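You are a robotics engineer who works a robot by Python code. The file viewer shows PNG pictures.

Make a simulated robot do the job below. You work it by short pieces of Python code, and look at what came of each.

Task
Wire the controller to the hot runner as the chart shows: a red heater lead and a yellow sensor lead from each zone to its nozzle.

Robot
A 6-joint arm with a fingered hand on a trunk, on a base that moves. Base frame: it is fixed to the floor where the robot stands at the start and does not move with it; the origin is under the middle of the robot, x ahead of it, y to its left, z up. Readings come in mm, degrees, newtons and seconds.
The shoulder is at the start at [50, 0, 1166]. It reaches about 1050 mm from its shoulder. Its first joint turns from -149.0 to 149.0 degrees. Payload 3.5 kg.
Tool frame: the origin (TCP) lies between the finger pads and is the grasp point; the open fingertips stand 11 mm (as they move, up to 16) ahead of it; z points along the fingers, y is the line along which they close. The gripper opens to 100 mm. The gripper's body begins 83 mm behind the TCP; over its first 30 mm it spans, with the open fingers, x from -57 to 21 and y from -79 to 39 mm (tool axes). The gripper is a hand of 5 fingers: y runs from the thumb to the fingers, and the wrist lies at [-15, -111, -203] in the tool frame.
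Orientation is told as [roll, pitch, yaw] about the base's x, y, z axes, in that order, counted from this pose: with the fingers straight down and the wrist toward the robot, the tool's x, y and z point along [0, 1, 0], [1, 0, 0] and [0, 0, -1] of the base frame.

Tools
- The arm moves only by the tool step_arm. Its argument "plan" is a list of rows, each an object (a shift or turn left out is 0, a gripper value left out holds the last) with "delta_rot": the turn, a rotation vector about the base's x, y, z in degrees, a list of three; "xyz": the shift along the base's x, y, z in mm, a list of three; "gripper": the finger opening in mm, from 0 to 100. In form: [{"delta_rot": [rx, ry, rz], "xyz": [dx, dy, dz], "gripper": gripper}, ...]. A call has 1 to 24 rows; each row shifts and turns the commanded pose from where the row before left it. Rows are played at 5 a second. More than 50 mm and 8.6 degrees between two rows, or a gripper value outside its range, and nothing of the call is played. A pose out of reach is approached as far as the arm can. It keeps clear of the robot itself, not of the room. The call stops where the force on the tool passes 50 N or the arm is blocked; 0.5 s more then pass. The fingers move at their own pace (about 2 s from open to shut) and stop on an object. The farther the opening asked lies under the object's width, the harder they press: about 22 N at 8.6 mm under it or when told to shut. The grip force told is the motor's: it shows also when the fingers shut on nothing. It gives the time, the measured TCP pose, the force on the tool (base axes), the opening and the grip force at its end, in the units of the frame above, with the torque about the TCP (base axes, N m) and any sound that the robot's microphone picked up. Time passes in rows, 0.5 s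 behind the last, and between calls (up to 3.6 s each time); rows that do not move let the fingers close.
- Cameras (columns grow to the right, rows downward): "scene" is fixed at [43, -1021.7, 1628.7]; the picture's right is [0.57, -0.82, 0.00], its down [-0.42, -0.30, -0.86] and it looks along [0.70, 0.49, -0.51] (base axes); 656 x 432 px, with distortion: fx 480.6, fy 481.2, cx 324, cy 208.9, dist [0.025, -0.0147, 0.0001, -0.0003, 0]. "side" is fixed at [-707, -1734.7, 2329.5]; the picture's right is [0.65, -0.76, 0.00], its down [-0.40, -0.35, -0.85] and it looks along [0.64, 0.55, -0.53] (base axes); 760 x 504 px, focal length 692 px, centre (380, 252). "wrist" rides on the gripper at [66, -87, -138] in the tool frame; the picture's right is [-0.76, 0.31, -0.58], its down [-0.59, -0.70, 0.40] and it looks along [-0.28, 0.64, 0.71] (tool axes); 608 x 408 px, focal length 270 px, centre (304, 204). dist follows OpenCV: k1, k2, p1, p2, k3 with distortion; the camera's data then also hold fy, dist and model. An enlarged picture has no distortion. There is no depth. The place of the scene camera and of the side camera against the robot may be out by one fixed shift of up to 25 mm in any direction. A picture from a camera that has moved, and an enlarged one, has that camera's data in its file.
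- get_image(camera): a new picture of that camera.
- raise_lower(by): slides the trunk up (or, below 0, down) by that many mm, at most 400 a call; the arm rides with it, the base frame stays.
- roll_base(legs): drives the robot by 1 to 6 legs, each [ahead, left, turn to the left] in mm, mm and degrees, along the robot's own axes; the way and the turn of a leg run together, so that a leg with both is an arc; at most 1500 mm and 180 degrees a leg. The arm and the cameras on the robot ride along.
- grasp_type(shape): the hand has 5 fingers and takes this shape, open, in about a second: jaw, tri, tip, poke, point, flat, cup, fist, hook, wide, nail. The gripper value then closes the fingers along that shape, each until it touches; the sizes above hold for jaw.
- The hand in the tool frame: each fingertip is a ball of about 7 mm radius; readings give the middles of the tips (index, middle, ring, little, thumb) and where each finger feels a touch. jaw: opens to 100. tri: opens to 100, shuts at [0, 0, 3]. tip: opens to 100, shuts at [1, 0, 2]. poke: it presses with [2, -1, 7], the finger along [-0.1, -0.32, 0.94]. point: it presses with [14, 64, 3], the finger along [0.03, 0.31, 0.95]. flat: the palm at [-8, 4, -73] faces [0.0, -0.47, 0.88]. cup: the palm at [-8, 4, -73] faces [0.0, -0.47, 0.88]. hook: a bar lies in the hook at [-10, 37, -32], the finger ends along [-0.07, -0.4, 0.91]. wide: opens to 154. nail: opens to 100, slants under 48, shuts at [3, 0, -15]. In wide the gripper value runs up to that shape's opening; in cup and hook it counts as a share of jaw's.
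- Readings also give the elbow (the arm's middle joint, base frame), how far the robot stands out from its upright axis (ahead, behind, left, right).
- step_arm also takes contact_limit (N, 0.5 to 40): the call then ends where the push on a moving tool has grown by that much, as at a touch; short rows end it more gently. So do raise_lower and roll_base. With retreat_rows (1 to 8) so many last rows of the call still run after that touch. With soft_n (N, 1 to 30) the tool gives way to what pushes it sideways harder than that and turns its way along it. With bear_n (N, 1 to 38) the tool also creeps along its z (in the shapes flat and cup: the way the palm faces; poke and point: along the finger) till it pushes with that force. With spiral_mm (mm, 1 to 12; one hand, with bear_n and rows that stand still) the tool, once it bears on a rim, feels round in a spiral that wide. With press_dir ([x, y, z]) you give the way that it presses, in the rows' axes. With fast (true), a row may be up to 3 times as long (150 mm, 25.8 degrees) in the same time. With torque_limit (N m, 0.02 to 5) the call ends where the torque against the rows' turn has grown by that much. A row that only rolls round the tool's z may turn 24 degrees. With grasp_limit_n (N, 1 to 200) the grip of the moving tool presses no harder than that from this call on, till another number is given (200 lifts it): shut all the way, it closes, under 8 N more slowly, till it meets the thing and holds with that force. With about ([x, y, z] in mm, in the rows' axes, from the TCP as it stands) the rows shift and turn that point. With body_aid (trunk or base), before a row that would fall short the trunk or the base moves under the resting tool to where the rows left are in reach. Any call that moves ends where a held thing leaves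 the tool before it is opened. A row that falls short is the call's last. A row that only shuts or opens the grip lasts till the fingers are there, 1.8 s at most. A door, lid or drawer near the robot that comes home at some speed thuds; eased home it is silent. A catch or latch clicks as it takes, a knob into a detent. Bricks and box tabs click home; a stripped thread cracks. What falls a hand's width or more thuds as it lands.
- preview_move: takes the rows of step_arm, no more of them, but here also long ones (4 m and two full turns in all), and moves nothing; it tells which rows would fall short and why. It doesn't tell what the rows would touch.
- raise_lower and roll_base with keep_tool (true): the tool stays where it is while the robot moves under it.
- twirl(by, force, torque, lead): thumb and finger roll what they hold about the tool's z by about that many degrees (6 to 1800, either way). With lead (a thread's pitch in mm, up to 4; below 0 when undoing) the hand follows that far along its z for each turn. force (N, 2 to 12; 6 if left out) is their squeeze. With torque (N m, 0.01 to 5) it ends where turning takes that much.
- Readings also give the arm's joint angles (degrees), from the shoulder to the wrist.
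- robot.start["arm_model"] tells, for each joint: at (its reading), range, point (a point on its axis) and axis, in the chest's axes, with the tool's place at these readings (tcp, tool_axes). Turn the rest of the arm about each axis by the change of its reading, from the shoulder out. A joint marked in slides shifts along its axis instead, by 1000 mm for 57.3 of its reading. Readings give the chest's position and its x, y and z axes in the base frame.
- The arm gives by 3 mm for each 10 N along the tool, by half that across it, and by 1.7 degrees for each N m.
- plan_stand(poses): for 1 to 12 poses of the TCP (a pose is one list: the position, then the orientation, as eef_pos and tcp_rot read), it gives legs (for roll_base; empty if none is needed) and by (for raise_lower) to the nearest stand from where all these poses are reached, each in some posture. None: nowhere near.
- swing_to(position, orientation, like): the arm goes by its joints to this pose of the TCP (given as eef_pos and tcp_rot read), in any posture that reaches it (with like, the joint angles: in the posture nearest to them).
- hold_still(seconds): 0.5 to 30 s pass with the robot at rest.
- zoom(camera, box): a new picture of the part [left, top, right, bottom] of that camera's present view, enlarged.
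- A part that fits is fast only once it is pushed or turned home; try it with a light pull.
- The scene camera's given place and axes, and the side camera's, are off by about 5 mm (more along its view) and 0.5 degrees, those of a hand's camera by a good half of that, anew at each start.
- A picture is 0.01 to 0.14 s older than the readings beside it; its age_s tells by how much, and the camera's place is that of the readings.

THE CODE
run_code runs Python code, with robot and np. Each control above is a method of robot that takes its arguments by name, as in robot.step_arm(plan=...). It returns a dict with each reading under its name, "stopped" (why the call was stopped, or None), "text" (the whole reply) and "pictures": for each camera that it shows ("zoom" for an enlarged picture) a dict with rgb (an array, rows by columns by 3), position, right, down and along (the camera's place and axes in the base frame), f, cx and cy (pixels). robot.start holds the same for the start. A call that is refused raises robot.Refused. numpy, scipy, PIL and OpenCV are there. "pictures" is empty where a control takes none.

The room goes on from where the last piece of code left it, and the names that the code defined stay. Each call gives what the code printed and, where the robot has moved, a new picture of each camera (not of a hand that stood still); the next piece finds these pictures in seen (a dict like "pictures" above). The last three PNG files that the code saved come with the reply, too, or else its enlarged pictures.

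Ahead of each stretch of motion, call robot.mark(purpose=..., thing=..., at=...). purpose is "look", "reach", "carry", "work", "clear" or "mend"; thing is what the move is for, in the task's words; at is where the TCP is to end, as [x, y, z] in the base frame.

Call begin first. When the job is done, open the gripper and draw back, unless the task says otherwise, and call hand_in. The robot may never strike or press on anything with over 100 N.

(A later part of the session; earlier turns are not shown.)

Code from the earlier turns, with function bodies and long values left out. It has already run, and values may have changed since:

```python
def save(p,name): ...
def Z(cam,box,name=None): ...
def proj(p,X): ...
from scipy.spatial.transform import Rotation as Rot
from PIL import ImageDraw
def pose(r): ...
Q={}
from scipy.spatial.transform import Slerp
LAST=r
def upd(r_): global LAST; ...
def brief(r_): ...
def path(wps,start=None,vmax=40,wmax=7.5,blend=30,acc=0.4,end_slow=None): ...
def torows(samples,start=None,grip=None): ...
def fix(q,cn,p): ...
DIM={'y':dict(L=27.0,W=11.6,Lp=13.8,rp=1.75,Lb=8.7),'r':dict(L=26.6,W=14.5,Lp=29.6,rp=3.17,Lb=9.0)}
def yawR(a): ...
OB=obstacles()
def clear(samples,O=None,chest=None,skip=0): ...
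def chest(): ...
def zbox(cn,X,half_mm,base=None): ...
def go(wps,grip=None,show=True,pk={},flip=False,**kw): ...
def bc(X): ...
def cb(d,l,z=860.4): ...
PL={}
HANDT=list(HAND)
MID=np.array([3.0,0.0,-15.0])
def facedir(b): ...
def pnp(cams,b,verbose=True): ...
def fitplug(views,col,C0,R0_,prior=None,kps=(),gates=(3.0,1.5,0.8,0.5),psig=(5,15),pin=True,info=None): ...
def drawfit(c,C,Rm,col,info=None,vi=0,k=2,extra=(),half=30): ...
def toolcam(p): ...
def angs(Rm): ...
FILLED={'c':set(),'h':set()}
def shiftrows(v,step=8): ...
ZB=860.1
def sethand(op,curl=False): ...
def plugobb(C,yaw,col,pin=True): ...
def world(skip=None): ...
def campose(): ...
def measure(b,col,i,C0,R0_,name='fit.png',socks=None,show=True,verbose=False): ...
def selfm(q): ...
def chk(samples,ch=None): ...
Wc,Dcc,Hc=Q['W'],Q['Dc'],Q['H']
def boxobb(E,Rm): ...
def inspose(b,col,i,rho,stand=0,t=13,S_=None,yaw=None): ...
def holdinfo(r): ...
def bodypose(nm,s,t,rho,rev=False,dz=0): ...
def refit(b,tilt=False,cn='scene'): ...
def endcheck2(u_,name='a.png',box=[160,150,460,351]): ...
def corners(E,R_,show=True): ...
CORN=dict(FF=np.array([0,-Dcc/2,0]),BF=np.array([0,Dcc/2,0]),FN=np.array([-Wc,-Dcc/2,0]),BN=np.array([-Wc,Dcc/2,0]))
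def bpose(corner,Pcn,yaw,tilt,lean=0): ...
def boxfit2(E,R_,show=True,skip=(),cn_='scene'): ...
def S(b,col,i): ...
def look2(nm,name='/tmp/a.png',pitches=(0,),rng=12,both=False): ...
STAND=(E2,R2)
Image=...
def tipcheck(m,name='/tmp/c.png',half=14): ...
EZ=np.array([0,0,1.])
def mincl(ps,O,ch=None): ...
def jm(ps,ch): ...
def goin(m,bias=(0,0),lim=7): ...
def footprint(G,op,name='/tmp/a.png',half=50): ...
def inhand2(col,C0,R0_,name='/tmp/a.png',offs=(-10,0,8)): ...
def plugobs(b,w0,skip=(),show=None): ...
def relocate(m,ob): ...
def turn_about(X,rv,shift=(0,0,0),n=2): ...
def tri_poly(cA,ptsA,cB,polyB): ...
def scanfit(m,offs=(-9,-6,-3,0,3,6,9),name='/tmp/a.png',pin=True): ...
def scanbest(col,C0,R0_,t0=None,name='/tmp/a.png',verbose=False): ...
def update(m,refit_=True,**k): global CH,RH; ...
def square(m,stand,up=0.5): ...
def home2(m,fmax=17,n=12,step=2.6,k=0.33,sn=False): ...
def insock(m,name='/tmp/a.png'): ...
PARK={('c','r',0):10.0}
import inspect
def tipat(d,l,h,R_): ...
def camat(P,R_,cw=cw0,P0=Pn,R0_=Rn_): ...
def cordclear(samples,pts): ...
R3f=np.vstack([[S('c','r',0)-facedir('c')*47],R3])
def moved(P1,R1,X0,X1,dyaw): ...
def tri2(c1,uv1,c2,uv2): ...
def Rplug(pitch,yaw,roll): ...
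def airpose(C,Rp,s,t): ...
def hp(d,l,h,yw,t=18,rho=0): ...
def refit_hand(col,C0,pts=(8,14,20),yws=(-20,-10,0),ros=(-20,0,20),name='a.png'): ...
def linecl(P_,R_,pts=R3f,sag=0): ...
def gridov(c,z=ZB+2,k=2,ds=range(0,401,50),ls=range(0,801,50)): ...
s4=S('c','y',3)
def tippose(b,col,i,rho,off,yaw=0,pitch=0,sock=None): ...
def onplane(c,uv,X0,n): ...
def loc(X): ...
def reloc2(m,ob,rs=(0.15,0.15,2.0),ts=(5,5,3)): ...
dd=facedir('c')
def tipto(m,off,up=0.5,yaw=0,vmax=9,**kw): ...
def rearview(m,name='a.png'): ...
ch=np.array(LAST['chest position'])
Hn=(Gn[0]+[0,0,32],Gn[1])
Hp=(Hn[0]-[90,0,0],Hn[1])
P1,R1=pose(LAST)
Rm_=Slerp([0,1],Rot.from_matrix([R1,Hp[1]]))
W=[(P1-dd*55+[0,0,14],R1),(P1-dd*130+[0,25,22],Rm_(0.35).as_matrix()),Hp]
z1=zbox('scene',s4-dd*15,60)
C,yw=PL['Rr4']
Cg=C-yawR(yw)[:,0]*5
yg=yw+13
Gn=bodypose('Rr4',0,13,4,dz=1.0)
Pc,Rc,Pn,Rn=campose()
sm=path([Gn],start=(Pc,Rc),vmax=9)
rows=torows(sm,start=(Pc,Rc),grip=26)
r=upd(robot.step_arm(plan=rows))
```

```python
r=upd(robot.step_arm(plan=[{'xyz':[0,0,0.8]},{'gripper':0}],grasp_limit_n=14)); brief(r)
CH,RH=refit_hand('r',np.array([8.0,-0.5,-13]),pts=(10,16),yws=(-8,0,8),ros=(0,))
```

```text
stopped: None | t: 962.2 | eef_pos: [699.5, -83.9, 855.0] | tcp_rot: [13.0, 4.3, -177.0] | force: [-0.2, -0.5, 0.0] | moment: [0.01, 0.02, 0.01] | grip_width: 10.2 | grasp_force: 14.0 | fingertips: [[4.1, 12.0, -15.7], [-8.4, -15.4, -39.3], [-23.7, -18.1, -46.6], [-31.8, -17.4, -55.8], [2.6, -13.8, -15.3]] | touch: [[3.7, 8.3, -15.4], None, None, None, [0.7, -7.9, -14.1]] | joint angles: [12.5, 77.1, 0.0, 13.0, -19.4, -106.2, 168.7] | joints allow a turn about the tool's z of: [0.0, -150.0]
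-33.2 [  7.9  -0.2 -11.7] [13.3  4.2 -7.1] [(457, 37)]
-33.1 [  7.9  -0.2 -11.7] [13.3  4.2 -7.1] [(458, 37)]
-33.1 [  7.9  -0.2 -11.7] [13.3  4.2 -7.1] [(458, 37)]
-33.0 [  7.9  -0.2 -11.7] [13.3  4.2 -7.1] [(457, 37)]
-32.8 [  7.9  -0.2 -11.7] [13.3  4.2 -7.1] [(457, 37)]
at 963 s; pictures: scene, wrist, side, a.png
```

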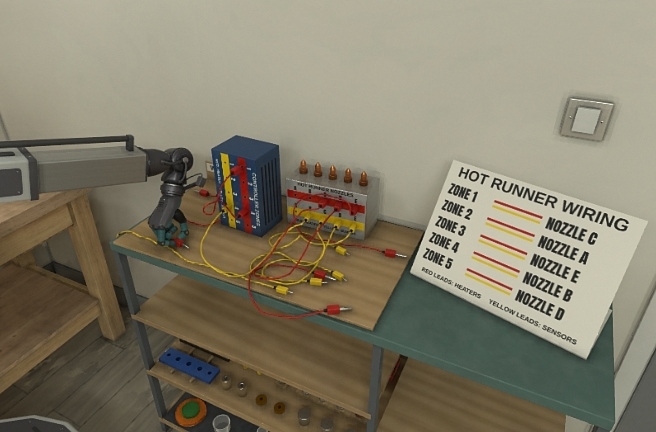

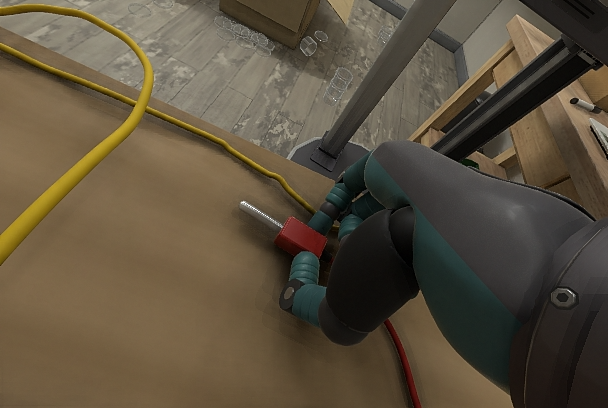

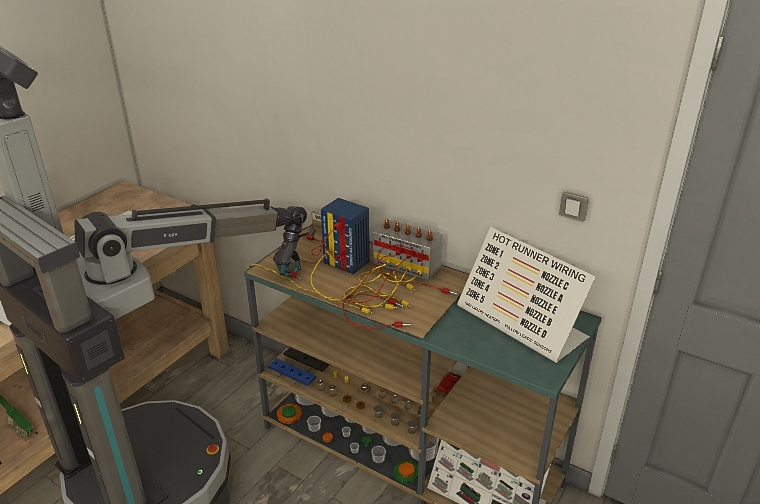

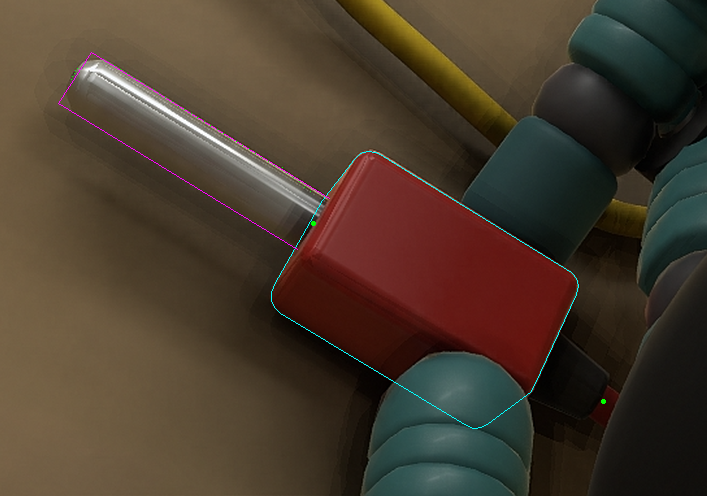

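```python
def world2(skip=None):
    O=world(skip)
    for (b,col,i),gap in PARK.items():
        for k,o in plugobb(S(b,col,i)-facedir(b)*(14+gap),Q[b+'a']+90,col,False).items(): O[f'{b}{col}{i}{k}']=o
    return O
sethand(16); ch=np.array(LAST['chest position']); PL.pop('Rr4',None)
for rho in (-6,-3,0,3,6,9):
    print(rho,[(mincl([tippose('c','r',1,rho,(a,0,0))],world2(),ch),jm([tippose('c','r',1,rho,(a,0,0))],ch)) for a in (-30,-10,10,22,29.5)])
Gs=tippose('c','r',1,2,(-32,0,0)); P1,R1=pose(LAST); Rm_=Slerp([0,1],Rot.from_matrix([R1,Gs[1]])); X1=P1+R1@MID
def viaX(X,f): R_=Rm_(f).as_matrix(); return np.array(X)-R_@MID,R_
W=[viaX(X1+[0,0,22],0.02),viaX(cb(42,195,ZB+90),0.3),viaX(cb(40,260,ZB+150),0.72),viaX(cb(70,315,ZB+166),0.97),Gs]
sm=path(W,vmax=36,blend=25,end_slow=0.25); print(len(sm),chk(sm),clear(sm[1:],world2()),[cordclear([p],R3f)[0] for p in sm]); print(bc(Gs[0]+Gs[1]@MID))
```

```text
-6 [((35.2, 'cr0b', 4), 36), ((19.4, 'cr0b', 4), 41), ((9.7, 'cr0', 4), 46), ((6.5, 'cr0', 11), 45), ((6.5, 'cr0', 6), 43)]
-3 [((36.5, 'cr0b', 11), 37), ((21.2, 'cr0b', 11), 42), ((10.7, 'cr0', 11), 47), ((7.4, 'cr0', 11), 44), ((7.4, 'cr0', 11), 42)]
0 [((37.3, 'cr0b', 11), 39), ((22.3, 'cr0b', 11), 44), ((11.8, 'cr0', 11), 45), ((8.7, 'cr0', 11), 42), ((8.7, 'cr0', 11), 41)]
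3 [((38.2, 'cr0b', 11), 40), ((23.5, 'cr0b', 11), 45), ((13.3, 'cr0', 11), 44), ((9.9, 'cr0', 2), 41), ((8.8, 'cr0', 2), 39)]
6 [((39.0, 'cr0b', 2), 42), ((23.2, 'cr0b', 2), 46), ((12.2, 'cr0b', 2), 43), ((7.3, 'cr0', 2), 40), ((6.1, 'cr0', 2), 38)]
9 [((38.0, 'cr0b', 2), 43), ((21.7, 'cr0b', 2), 46), ((9.9, 'cr0b', 2), 41), ((4.8, 'cr0', 2), 38), ((3.4, 'cr0', 2), 36)]
17 [] {'c': (34.8, 0, 16), 'board': (32.2, 0, 3), 'cr0b': (39.5, 15, 11)} [37.8, 38.0, 39.8, 45.5, 52.4, 54.6, 56.1, 60.0, 64.6, 68.0, 67.8, 60.1, 50.8, 43.9, 31.6, 17.7, 10.2]
[106.4 317. ]
at 963 s; pictures: none, as the robot has not moved
```

```python
robot.mark(purpose='carry',thing='red heater plug (zone 2)',at=[float(x) for x in tippose('c','r',1,2,(29.5,0,0))[0]])
r=go(W,pk=dict(vmax=36,blend=25,end_slow=0.25))
m=measure('c','r',1,CH,RH); m['C'],m['Rm']=CH,RH
update(m,t0=13,name='a.png')
z1=zbox('scene',S('c','r',1)-dd*40-[0,0,50],110); save(z1,'s.png')
```

```text
stopped: None | t: 966.3 | eef_pos: [764.0, -218.5, 1009.8] | tcp_rot: [13.2, 1.6, -79.2] | force: [0.4, 0.0, 0.6] | moment: [-0.01, -0.01, -0.01] | grip_width: 9.5 | grasp_force: 14.2 | fingertips: [[4.1, 12.0, -15.7], [-7.8, -16.6, -48.2], [-22.8, -18.6, -53.9], [-31.6, -16.8, -63.7], [2.6, -13.8, -15.3]] | touch: [[3.7, 8.0, -14.4], None, None, None, [2.5, -8.1, -13.6]] | joint angles: [24.5, 89.3, 0.0, 8.0, -25.0, -60.4, 66.1] | joints allow a turn about the tool's z of: [100.0, -200.0]
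shift [3.39, 1.32, 0.5, -0.1, -0.11, 0.87] {('y', 0): (1.09, [0.1, -0.3]), ('y', 1): (0.78, [-0.1, -0.4]), ('y', 2): (0.66, [-1.5, 0.5]), ('y', 4): (0.26, [0.9, -0.5]), ('r', 1): (0.74, [0.2, 0.5]), ('r', 2): (0.65, [0.3, 0.2]), ('r', 4): (0.36, [-0.2, 0.2])}
plug [  8.2  -0.2 -11.4] [12.1  3.6 -6.2] [(340, 36)] cost 13.7 | tip [50.5  2.5 -2.2] | tip-socket along,right,up [-34.3, 0.82, -0.74] axis right,up deg [-0.5  1. ]
in hand [  8.2  -0.1 -11.3] [11.9  3.4 -6.2] [(343, 36)] cost 16.1 tips yaw -3.3 scores [20, 15, 4, -6, -15, -2, 22, 49, -15]
tip-socket along,right,up [-34.3, 0.71, -0.57] axis right,up [-0.6  1.3]
at 966 s; pictures: scene, wrist, side, fit.png, a.png, s.png
```

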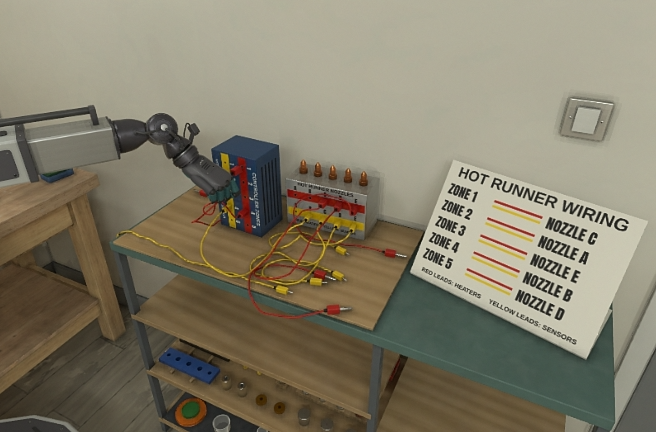

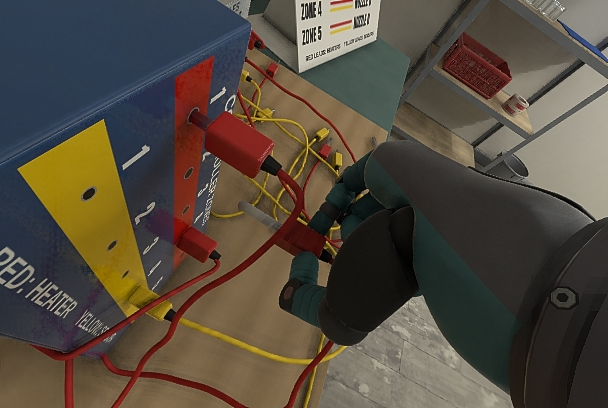

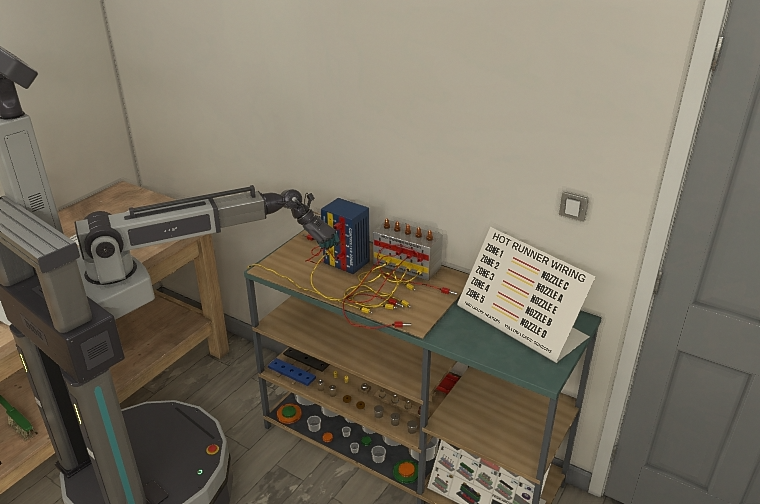

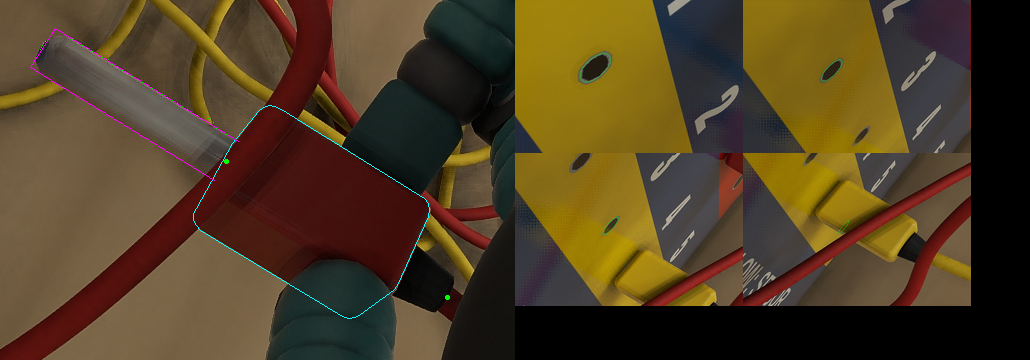

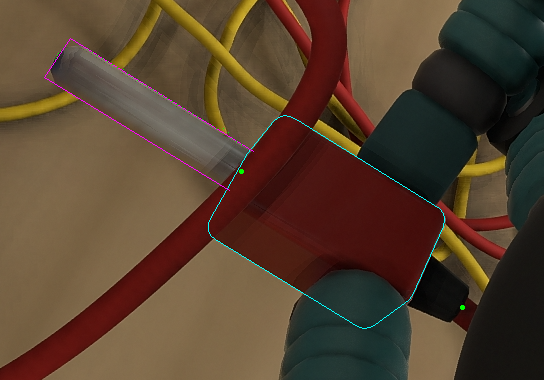

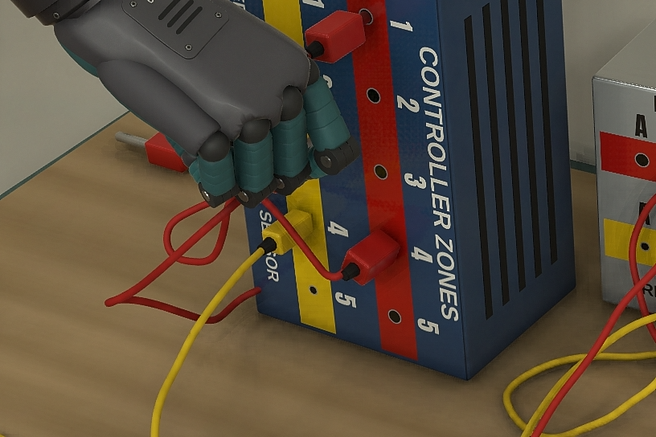

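```python
Q['ca']+=0.6; dd=facedir('c'); U=yawR(Q['ca'])[:,0]
robot.mark(purpose='work',thing='red heater plug into controller zone 2',at=[float(x) for x in tippose('c','r',1,2,(24,0,0))[0]])
r=tipto(m,(-6,0,0)); update(m,t0=12,name='a.png')
z=fix(Q,'wrist',zbox('wrist',m['sock']-dd*5,16)); im=Image.fromarray(np.asarray(z['rgb'])); dr=ImageDraw.Draw(im)
for X,c_ in ((m['sock'],(0,255,0)),(m['P']+m['R']@m['tip'],(255,0,255))): u,v=proj(z,X); dr.ellipse([u-3,v-3,u+3,v+3],outline=c_)
im.save('b.png')
```

```text
[0.2, -0.1, 0.8] None
in hand [  7.    0.5 -10.5] [ 7.7  2.  -4.6] [(368, 32)] cost 35.5 tips yaw -1.5 scores [1, -4, 15, 21, 10, 32, 44, 48, 31]
tip-socket along,right,up [-7.31, 1.09, 0.39] axis right,up [-1.2  5. ]
at 968 s; pictures: scene, wrist, side, a.png, b.png
```

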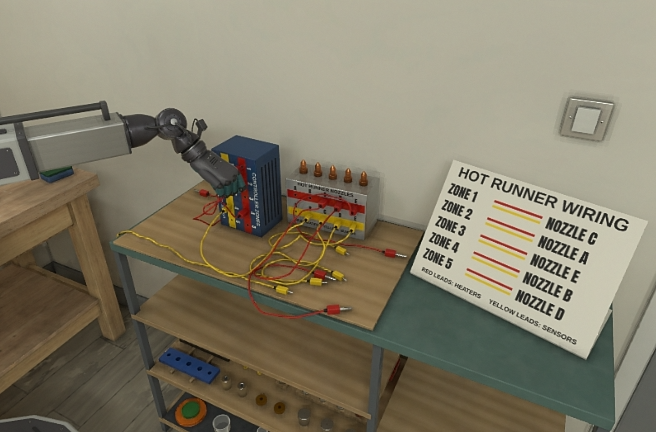

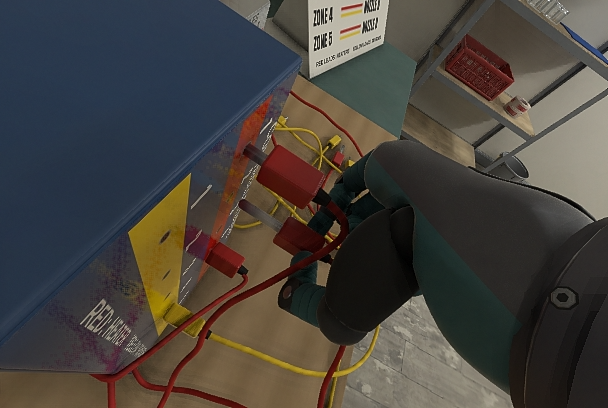

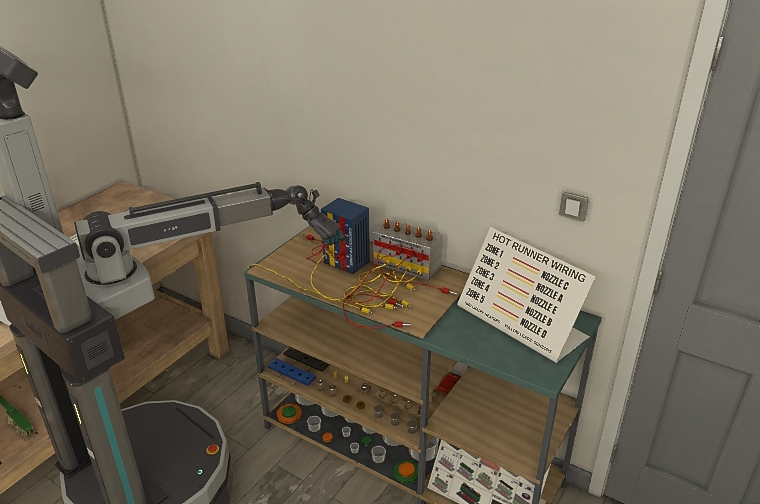

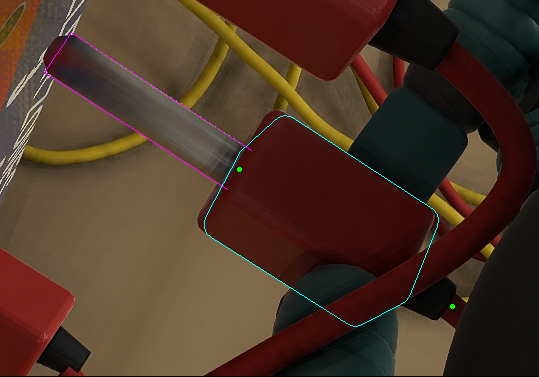

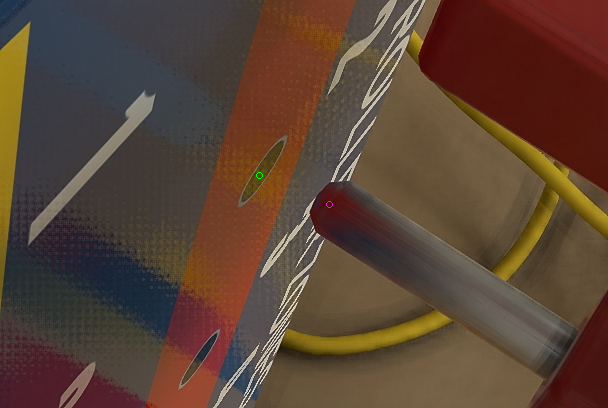

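```python
def Rfromangs(pt,yw,ro):
    x=np.array([np.cos(np.radians(pt))*np.cos(np.radians(yw)),np.cos(np.radians(pt))*np.sin(np.radians(yw)),np.sin(np.radians(pt))])
    y0=np.array([-np.sin(np.radians(yw)),np.cos(np.radians(yw)),0]); z0=np.cross(x,y0); s_=np.sin(np.radians(ro))/z0[2]; y=y0*np.sqrt(1-s_**2)+z0*s_
    return np.array([x,y,np.cross(x,y)]).T
CH,RH=np.array([8.2,-0.1,-11.3]),Rfromangs(11.9,3.4,-6.2); print(angs(RH))
ca=toolcam(Z('wrist',[215,180,351,271])); inf={}; C_,R_,n=fitplug([ca],'r',CH,RH,psig=(0.7,2),info=inf,gates=(1,0.7,0.5)); print(C_,angs(R_),n,inf['cost'])
save({'rgb':drawfit(ca,C_,R_,'r',inf,k=1,half=38)},'a.png')
m['C'],m['Rm']=CH,RH=C_,R_; update(m,refit_=False)
assert abs(m['e']@U)<2.5 and abs(m['e'][2])<2.5
r,dp=goin(m,lim=6); update(m,refit_=False)
```

```text
[11.9  3.4 -6.2]
[  8.4  -0.4 -11.5] [15.   7.3 -7.1] [(422, 32)] 52.48755624079575
tip-socket along,right,up [-6.21, 3.94, -3.97] axis right,up [ 3.7 -2.5]
Traceback (most recent call last):
  File "code476", line 9, in <module>
    assert abs(m['e']@U)<2.5 and abs(m['e'][2])<2.5
           ^^^^^^^^^^^^^^^^^^^^^^^^^^^^^^^^^^^^^^^^
AssertionError
at 968 s; pictures: a.png
```

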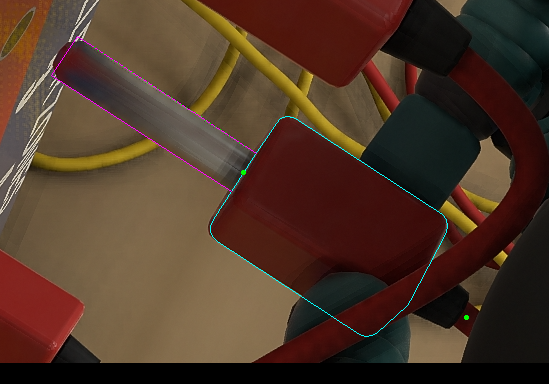

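```python
m['C'],m['Rm']=CH,RH=np.array([8.2,-0.1,-11.3]),Rfromangs(11.9,3.4,-6.2); update(m,refit_=False)
cs=tipcheck(m,'b.png')
save({'rgb':drawfit(ca,CH,RH,'r',k=1.5,half=38)},'a.png')
```

```text
tip-socket along,right,up [-6.2, 1.42, -1.76] axis right,up [0.1 0.7]
5 mm along wrist ray = [ 1.7 -2.3 -4.1] px [22.2 24.2] off [8.  3.8]
at 968 s; pictures: b.png, a.png
```

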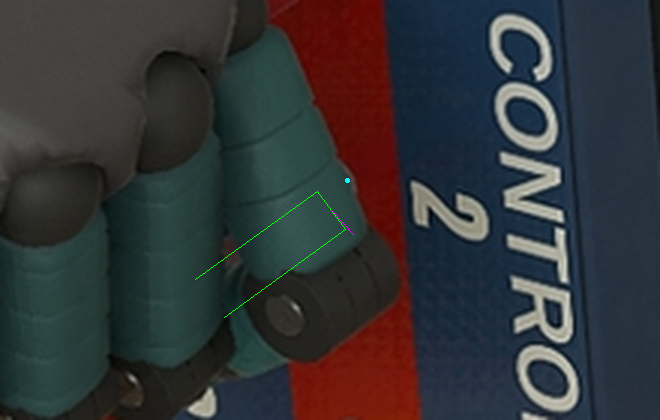

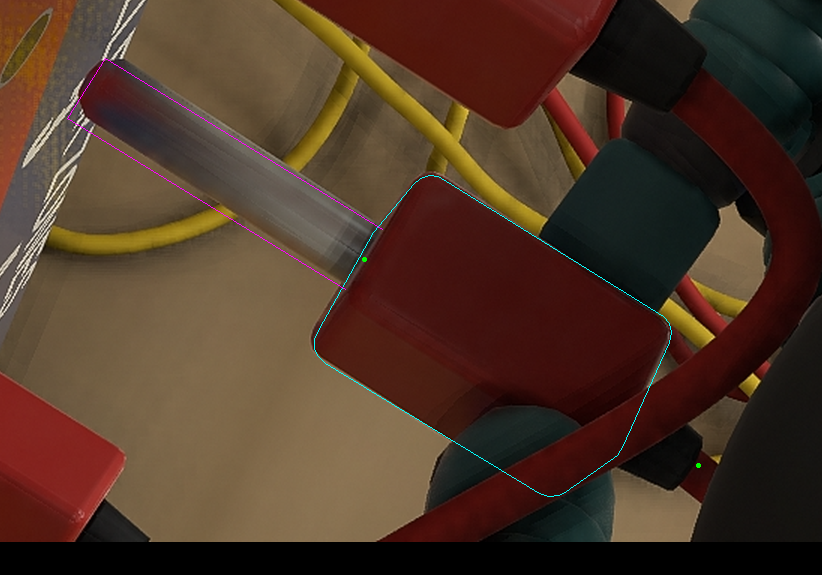

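```python
m['C'],m['Rm']=CH,RH=np.array([8.3,0.0,-11.4]),Rfromangs(11.4,4.0,-6.2); update(m,refit_=False)
r,dp=goin(m,lim=6); update(m,refit_=False)
save(Z('wrist',[200,130,380,251]),'a.png')
```

```text
tip-socket along,right,up [-6.12, 1.98, -1.29] axis right,up [0.7 1.2]
depth 8.8 [-2.5, -0.5, -1.8] None stopped in row 6: the force on the tool changed by as much as was asked; the commanded pose now lies on the row's line, as far along as the tool got
tip-socket along,right,up [10.02, 0.33, 1.81] axis right,up [0.7 1.4]
at 971 s; pictures: scene, wrist, side, a.png
```

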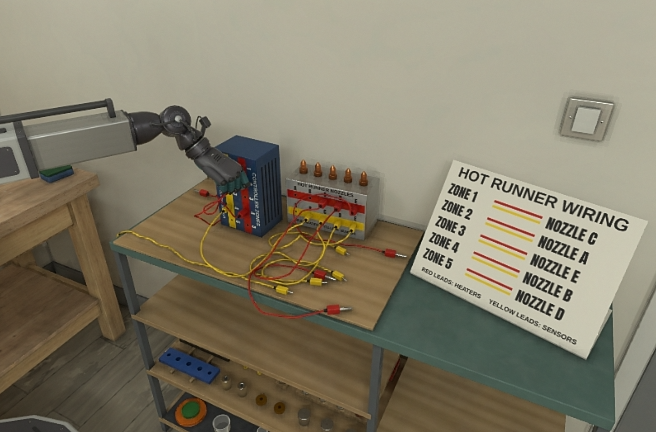

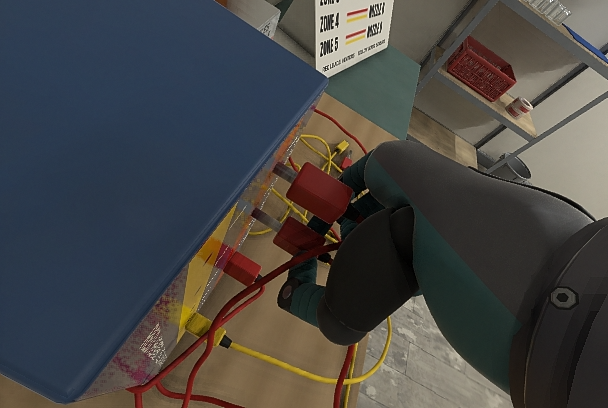

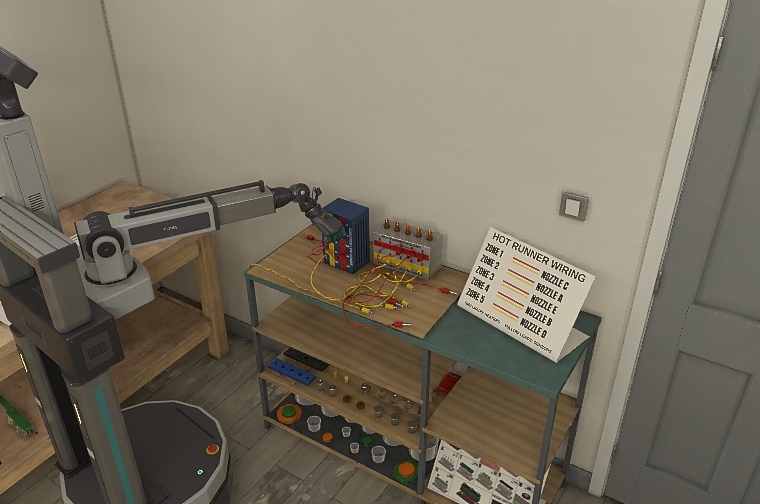

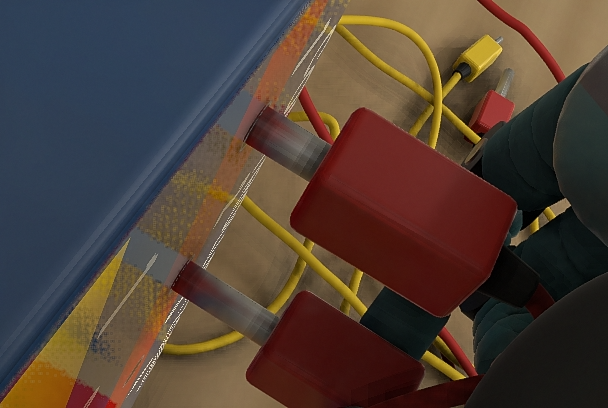

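```python
r=upd(robot.step_arm(plan=[{'xyz':[float(x) for x in -EZ*1.4+dd*3.5]}])); print(r['force'])
sn=home2(m,fmax=12,n=9,step=2.6); print(sn); update(m,refit_=False)
cs3=fix(Q,'scene',zbox('scene',S('c','r',1)-dd*15,40)); save(cs3,'b.png')
save(Z('wrist',[200,130,380,251]),'a.png')
```

```text
[-5.8, -1.1, -0.8]
depth 16.3 F along,right,up [-7.6, 0.7, -0.7] [0.0, -0.24, -0.09] None
depth 17.3 F along,right,up [-7.2, 0.5, -2.0] [0.01, -0.2, -0.05] None
depth 20.6 F along,right,up [-10.1, 1.1, -1.7] [0.03, -0.26, -0.05] None
depth 21.3 F along,right,up [-11.5, -0.9, -1.3] [0.0, -0.33, -0.06] None
depth 21.8 F along,right,up [-10.5, 1.3, 0.1] [0.0, -0.24, -0.06] None
depth 21.6 F along,right,up [-11.8, 0.9, 0.4] [0.07, -0.26, -0.08] None
depth 23.4 F along,right,up [-13.9, 1.0, 0.4] [0.06, -0.3, -0.07] None
False
tip-socket along,right,up [21.64, 1.03, 1.02] axis right,up [0.8 1.6]
at 975 s; pictures: scene, wrist, side, b.png, a.png
```

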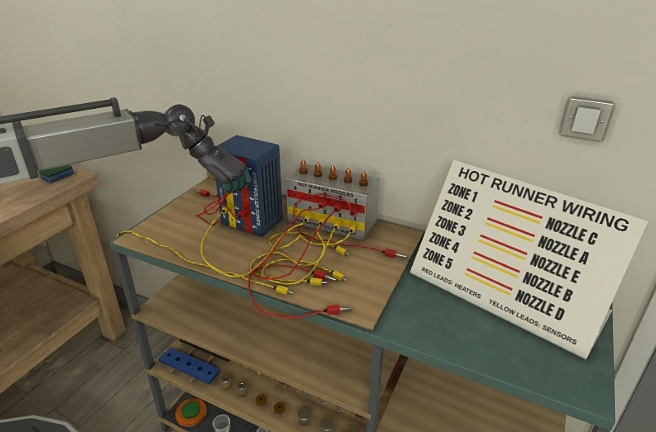

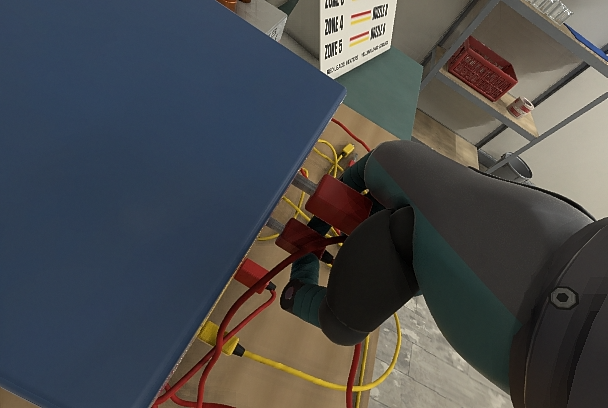

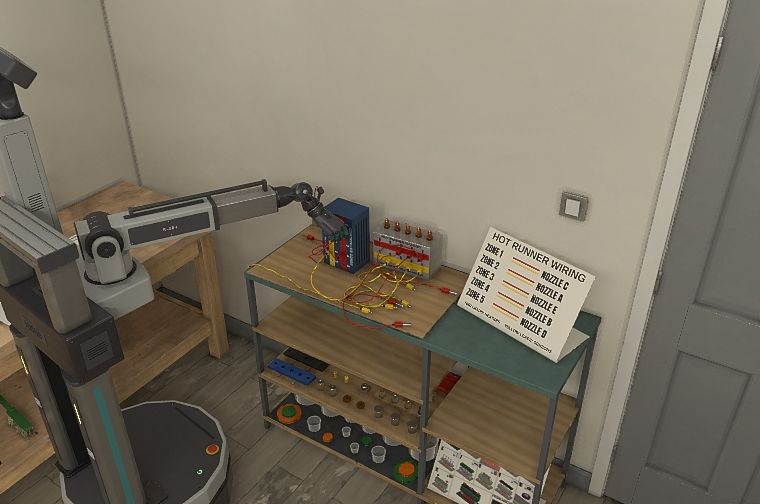

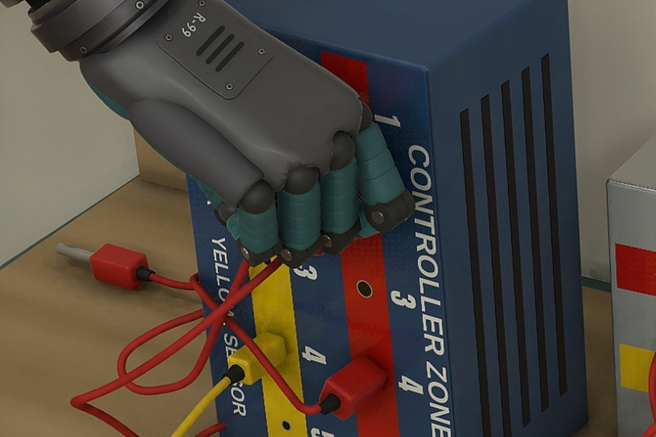

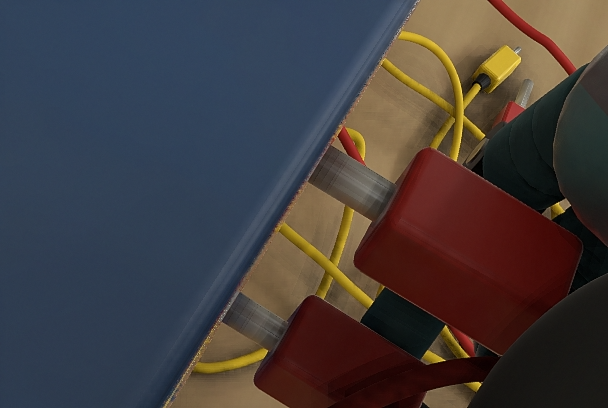

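```python
F=-np.array(LAST['force'])@dd
r=upd(robot.step_arm(plan=shiftrows(-dd*F*0.42,4)+[{'gripper':25}])); print(r['force'],r['grip_width'])
FILLED['c'].add(('r',1)); PARK[('c','r',1)]=10.0; sethand(25)
robot.mark(purpose='clear',thing='red heater plug in controller zone 2',at=[float(x) for x in pose(LAST)[0]-dd*80])
r=upd(robot.step_arm(plan=shiftrows(-dd*16+[0,0,3],8)+shiftrows(-dd*64+[0,0,3],22))); print(r['force'],r['stopped'],r['eef_pos'])
```

```text
[0.6, -0.4, 0.8] 25.8
[-0.4, -1.0, -0.4] None [736.8, -219.5, 1017.4]
at 978 s; pictures: scene, wrist, side
```

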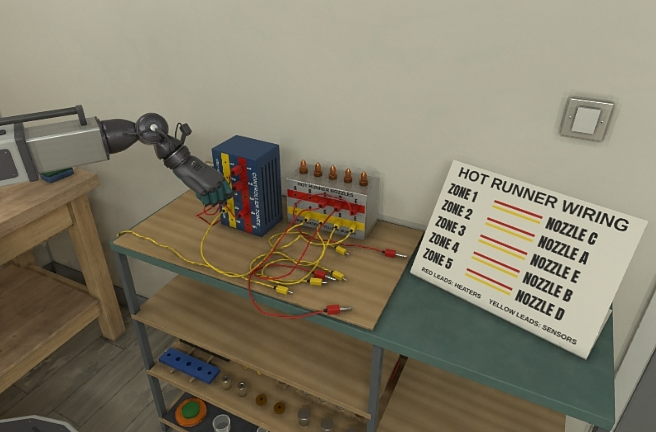

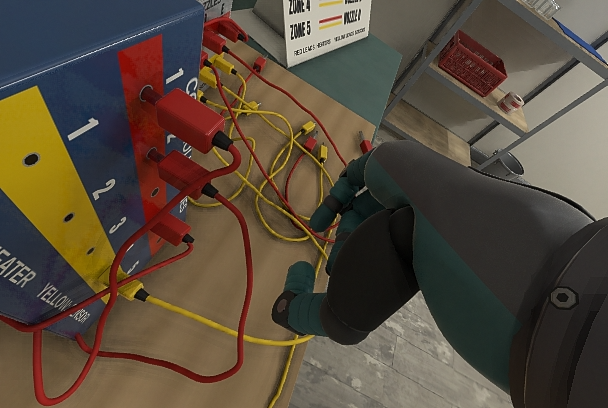

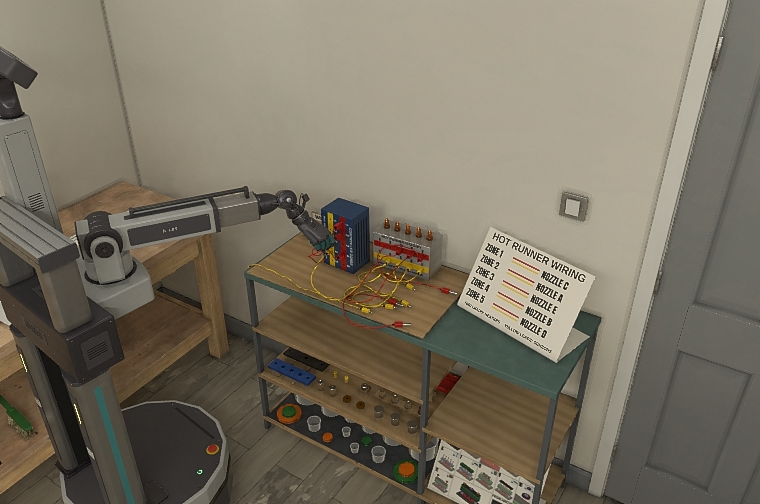

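```python
Eb,Rm=STAND[0].copy(),STAND[1].copy()
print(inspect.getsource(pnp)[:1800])
w0=robot.get_image(camera='wrist')['pictures']['wrist']
ks=[('y',0),('y',1),('y',2),('r',2)]
cams={k:fix(Q,'wrist',zbox('wrist',S('c',*k),12,w0)) for k in ks}
Tf,obs=pnp(cams,'c')
E2,R2=boxfit2(Eb,Rm)
corners(Eb,Rm)
print(refit('h'),Q['hx'],Q['hy'],Q['ha'])
```

```text
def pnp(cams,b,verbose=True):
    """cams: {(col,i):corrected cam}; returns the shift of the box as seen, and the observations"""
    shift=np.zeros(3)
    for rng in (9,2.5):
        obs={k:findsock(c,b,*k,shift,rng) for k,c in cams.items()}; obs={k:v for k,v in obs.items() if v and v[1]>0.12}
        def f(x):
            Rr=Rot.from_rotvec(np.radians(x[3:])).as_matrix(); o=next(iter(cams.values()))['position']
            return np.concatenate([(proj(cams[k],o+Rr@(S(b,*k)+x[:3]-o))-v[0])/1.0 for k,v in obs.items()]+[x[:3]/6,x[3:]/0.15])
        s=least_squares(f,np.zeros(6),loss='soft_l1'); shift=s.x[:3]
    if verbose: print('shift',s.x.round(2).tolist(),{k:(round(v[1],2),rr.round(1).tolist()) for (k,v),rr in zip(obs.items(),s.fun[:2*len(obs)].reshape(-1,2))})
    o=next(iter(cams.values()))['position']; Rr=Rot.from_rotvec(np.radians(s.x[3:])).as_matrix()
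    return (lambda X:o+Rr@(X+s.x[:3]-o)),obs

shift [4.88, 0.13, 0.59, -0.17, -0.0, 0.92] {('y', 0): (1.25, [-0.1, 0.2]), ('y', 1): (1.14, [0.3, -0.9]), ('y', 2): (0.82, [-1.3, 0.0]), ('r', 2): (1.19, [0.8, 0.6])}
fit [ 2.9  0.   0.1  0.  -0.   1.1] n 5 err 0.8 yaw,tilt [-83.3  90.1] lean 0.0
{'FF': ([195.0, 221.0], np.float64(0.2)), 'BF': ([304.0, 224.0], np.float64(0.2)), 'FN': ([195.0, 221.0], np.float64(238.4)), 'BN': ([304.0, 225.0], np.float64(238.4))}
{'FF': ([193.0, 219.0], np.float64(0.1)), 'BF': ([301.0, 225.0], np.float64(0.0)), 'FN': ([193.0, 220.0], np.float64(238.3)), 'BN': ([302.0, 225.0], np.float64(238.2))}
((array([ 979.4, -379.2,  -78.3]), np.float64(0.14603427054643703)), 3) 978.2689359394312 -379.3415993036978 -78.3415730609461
at 978 s; pictures: 2378_zoom.png, 2380_zoom.png, 2382_zoom.png
```

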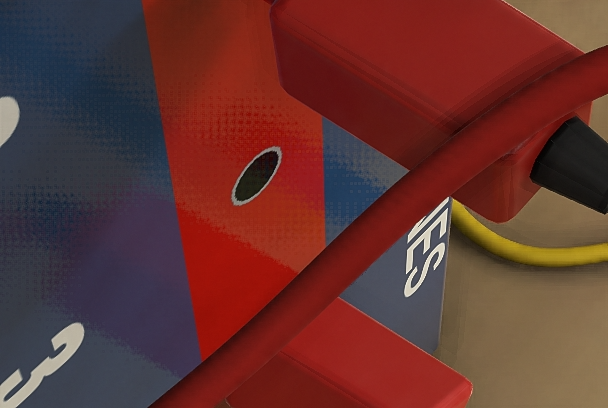

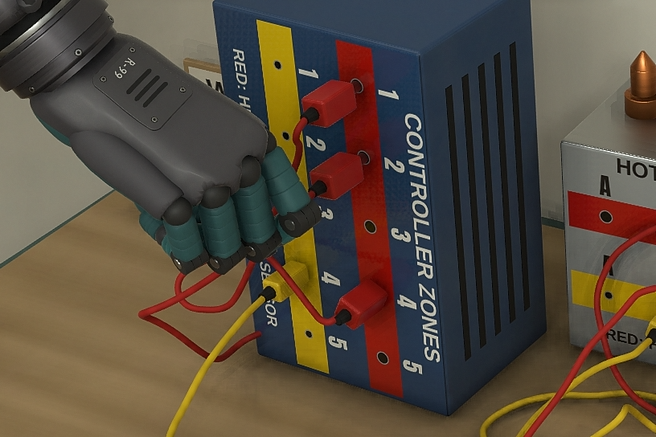

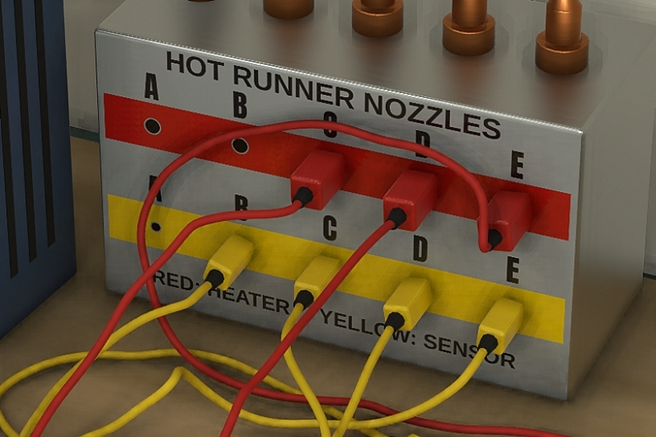

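```python
Q['hx']=979.4
Eb,Rm=E2+[1.0,0,0],yawR(0.4)@R2; STAND=(Eb.copy(),Rm.copy()); OB['c']=boxobb(Eb,Rm); corners(Eb,Rm)
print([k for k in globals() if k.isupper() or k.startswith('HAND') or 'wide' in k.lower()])
def lyingbox(d,l,psi): return bpose('BF',cb(d,l,860.2),8.65-psi,0)
Ab=S('h','r',0)-facedir('h')*37; Bb=S('h','r',1)-facedir('h')*37
ch=np.array([121,-288,1213.])
def best_rho(col,i,O,rhos,t=13,add=()):
    sethand(DIM[col]['W']); res=[]
    for rho in rhos:
        ps=[inspose('h',col,i,rho,st,t=t) for st in (DIM[col]['Lp']+4,DIM[col]['Lp']/2,0)]; res.append((mincl(ps,O,ch),rho))
    return max(res,key=lambda t:t[0][0])
for d_,l_,psi in [(186,405,90),(200,385,90),(210,378,90),(200,375,90),(195,380,90),(190,385,90),(205,378,80),(200,380,80)]:
    E,R_=lyingbox(d_,l_,psi); O={k:v for k,v in world().items() if not k.startswith('c') and k[0] not in 'RL'}; O['c']=boxobb(E,R_)
    ex4=E+R_@[-37,Dcc/2,0]; FFc=E+R_@CORN['FF']
    n4=np.linalg.norm(ex4-Ab); n3=np.hypot(74+np.linalg.norm((FFc-Bb)[:2]),100)
    print((d_,l_,psi),'r4',round(n4),'r3',round(n3),'Ay',best_rho('y',0,O,range(0,26,3)),'Ar',best_rho('r',0,O,range(-6,20,3)),'Br',best_rho('r',1,O,range(-12,12,3)))
```

```text
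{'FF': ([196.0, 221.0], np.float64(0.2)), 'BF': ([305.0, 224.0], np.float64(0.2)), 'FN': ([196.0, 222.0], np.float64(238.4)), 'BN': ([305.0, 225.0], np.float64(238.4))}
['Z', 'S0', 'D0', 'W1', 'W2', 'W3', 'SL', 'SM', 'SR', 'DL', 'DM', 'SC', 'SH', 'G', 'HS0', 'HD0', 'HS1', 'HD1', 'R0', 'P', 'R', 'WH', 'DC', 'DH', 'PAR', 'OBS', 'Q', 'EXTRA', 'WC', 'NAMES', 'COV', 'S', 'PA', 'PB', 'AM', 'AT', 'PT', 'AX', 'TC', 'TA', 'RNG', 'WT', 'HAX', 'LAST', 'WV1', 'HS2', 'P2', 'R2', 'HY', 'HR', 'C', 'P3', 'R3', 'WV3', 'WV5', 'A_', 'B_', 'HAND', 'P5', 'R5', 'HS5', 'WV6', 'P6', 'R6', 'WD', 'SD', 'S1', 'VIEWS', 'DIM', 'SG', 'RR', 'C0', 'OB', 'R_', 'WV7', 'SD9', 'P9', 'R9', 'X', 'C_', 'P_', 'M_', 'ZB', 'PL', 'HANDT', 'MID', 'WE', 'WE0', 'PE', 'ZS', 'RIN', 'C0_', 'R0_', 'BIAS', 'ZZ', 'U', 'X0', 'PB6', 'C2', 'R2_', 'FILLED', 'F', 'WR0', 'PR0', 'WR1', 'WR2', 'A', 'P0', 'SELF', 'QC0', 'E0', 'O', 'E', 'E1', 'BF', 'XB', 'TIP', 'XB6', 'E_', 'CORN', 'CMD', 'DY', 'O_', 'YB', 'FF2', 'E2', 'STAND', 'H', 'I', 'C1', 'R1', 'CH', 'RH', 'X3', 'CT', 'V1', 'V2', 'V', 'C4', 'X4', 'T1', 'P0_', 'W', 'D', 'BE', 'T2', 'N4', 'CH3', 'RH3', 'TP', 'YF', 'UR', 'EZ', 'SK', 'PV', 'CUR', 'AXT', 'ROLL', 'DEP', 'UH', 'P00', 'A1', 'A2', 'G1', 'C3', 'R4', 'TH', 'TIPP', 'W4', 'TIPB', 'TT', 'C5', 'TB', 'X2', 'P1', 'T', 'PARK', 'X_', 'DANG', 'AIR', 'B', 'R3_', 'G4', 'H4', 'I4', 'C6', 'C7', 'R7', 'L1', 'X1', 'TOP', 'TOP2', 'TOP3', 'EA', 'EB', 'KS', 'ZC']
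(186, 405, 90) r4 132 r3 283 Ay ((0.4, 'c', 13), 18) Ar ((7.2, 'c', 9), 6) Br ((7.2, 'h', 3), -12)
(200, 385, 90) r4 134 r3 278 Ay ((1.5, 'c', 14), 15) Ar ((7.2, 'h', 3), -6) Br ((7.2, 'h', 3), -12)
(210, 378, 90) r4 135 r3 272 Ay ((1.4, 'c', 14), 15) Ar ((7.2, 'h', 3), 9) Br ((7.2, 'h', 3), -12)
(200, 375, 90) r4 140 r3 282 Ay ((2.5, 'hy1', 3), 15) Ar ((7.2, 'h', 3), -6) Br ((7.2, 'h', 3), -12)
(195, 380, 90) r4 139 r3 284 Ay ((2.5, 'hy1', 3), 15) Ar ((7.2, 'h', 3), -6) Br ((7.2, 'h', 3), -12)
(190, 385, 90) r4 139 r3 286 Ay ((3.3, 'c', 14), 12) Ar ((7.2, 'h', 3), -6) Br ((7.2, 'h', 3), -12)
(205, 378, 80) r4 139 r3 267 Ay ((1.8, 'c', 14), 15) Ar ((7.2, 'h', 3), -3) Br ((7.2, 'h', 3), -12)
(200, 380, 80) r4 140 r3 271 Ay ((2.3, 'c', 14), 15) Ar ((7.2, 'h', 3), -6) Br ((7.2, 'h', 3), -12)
at 978 s; pictures: none, as the robot has not moved
```

```python
for d_,l_,psi in [(210,378,90),(205,380,88),(200,380,85)]:
    E,R_=lyingbox(d_,l_,psi); O={k:v for k,v in world().items() if not k.startswith('c') and k[0] not in 'RL'}; O['c']=boxobb(E,R_)
    print((d_,l_,psi),[(t_,best_rho('y',0,O,range(0,26,2),t=t_)) for t_ in (0,4,8)])
print(HANDT)
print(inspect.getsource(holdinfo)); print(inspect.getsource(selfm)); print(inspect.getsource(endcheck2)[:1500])
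```

```text
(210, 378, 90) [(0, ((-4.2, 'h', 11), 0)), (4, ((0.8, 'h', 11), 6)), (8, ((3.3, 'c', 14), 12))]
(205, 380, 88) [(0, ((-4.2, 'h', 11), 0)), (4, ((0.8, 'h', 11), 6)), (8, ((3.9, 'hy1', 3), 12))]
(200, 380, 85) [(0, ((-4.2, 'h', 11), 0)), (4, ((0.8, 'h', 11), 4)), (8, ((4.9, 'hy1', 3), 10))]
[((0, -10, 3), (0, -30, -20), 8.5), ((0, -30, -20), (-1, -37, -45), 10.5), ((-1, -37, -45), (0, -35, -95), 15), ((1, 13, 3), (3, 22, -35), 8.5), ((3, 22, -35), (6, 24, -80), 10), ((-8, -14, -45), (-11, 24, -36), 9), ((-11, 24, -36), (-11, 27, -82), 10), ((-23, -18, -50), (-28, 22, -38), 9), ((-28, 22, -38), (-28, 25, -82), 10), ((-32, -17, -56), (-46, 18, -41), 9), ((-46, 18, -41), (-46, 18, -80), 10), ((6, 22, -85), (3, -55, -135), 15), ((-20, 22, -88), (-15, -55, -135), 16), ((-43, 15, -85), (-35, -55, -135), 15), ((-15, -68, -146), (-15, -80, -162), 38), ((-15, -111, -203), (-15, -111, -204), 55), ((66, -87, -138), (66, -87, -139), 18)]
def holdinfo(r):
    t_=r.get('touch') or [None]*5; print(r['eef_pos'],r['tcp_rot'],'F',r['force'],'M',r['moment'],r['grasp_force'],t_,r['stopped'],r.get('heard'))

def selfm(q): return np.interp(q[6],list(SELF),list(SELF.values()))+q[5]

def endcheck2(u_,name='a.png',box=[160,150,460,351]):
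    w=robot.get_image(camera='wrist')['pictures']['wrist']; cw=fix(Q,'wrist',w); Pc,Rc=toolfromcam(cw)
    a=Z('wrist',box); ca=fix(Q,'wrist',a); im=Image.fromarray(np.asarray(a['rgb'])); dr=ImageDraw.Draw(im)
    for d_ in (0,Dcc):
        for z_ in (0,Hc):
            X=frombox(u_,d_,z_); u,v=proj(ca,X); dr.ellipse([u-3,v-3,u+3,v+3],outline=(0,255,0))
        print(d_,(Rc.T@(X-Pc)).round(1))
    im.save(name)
at 978 s; pictures: none, as the robot has not moved
```

```python
for d_,l_,psi in [(215,372,90),(222,366,90),(228,362,90),(222,370,90),(222,366,84),(235,358,90)]:
    E,R_=lyingbox(d_,l_,psi); O={k:v for k,v in world().items() if not k.startswith('c') and k[0] not in 'RL'}; O['c']=boxobb(E,R_)
    ex4=E+R_@[-37,Dcc/2,0]; FFc=E+R_@CORN['FF']; n4=np.linalg.norm(ex4-Ab); n3=np.hypot(74+np.linalg.norm((FFc-Bb)[:2]),100)
    Oc={'c':O['c']}
    print((d_,l_,psi),'r4',round(n4),'r3',round(n3),[(t_,best_rho('y',0,O,range(0,26,2),t=t_)) for t_ in (8,11)],'Ar',[best_rho('r',0,Oc,[r_]) for r_ in (0,10,20)])
# length of r4's left part, from the pictures
zs=fix(Q,'scene',zbox('scene',cb(300,130,880),70)); save(zs,'a.png')
```

```text
(215, 372, 90) r4 137 r3 271 [(8, ((3.2, 'c', 14), 12)), (11, ((2.9, 'hy1', 3), 14))] Ar [((3.4, 'c', 2), 0), ((9.3, 'c', 2), 10), ((15.0, 'c', 1), 20)]
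(222, 366, 90) r4 139 r3 269 [(8, ((3.9, 'hy1', 3), 12)), (11, ((2.9, 'hy1', 3), 14))] Ar [((4.7, 'c', 2), 0), ((11.0, 'c', 1), 10), ((14.0, 'c', 1), 20)]
(228, 362, 90) r4 140 r3 266 [(8, ((3.9, 'hy1', 3), 12)), (11, ((3.9, 'hy1', 3), 12))] Ar [((7.3, 'c', 2), 0), ((11.3, 'c', 1), 10), ((14.9, 'c', 1), 20)]
(222, 370, 90) r4 136 r3 267 [(8, ((3.3, 'c', 14), 12)), (11, ((2.9, 'hy1', 3), 14))] Ar [((1.0, 'c', 2), 0), ((7.4, 'c', 2), 10), ((10.9, 'c', 1), 20)]
(222, 366, 84) r4 139 r3 262 [(8, ((3.9, 'hy1', 3), 12)), (11, ((2.9, 'hy1', 3), 14))] Ar [((4.7, 'c', 2), 0), ((11.0, 'c', 1), 10), ((14.0, 'c', 1), 20)]
(235, 358, 90) r4 141 r3 263 [(8, ((4.3, 'c', 14), 10)), (11, ((3.9, 'hy1', 3), 12))] Ar [((11.2, 'c', 2), 0), ((14.0, 'c', 1), 10), ((17.7, 'c', 1), 20)]
at 978 s; pictures: a.png
```

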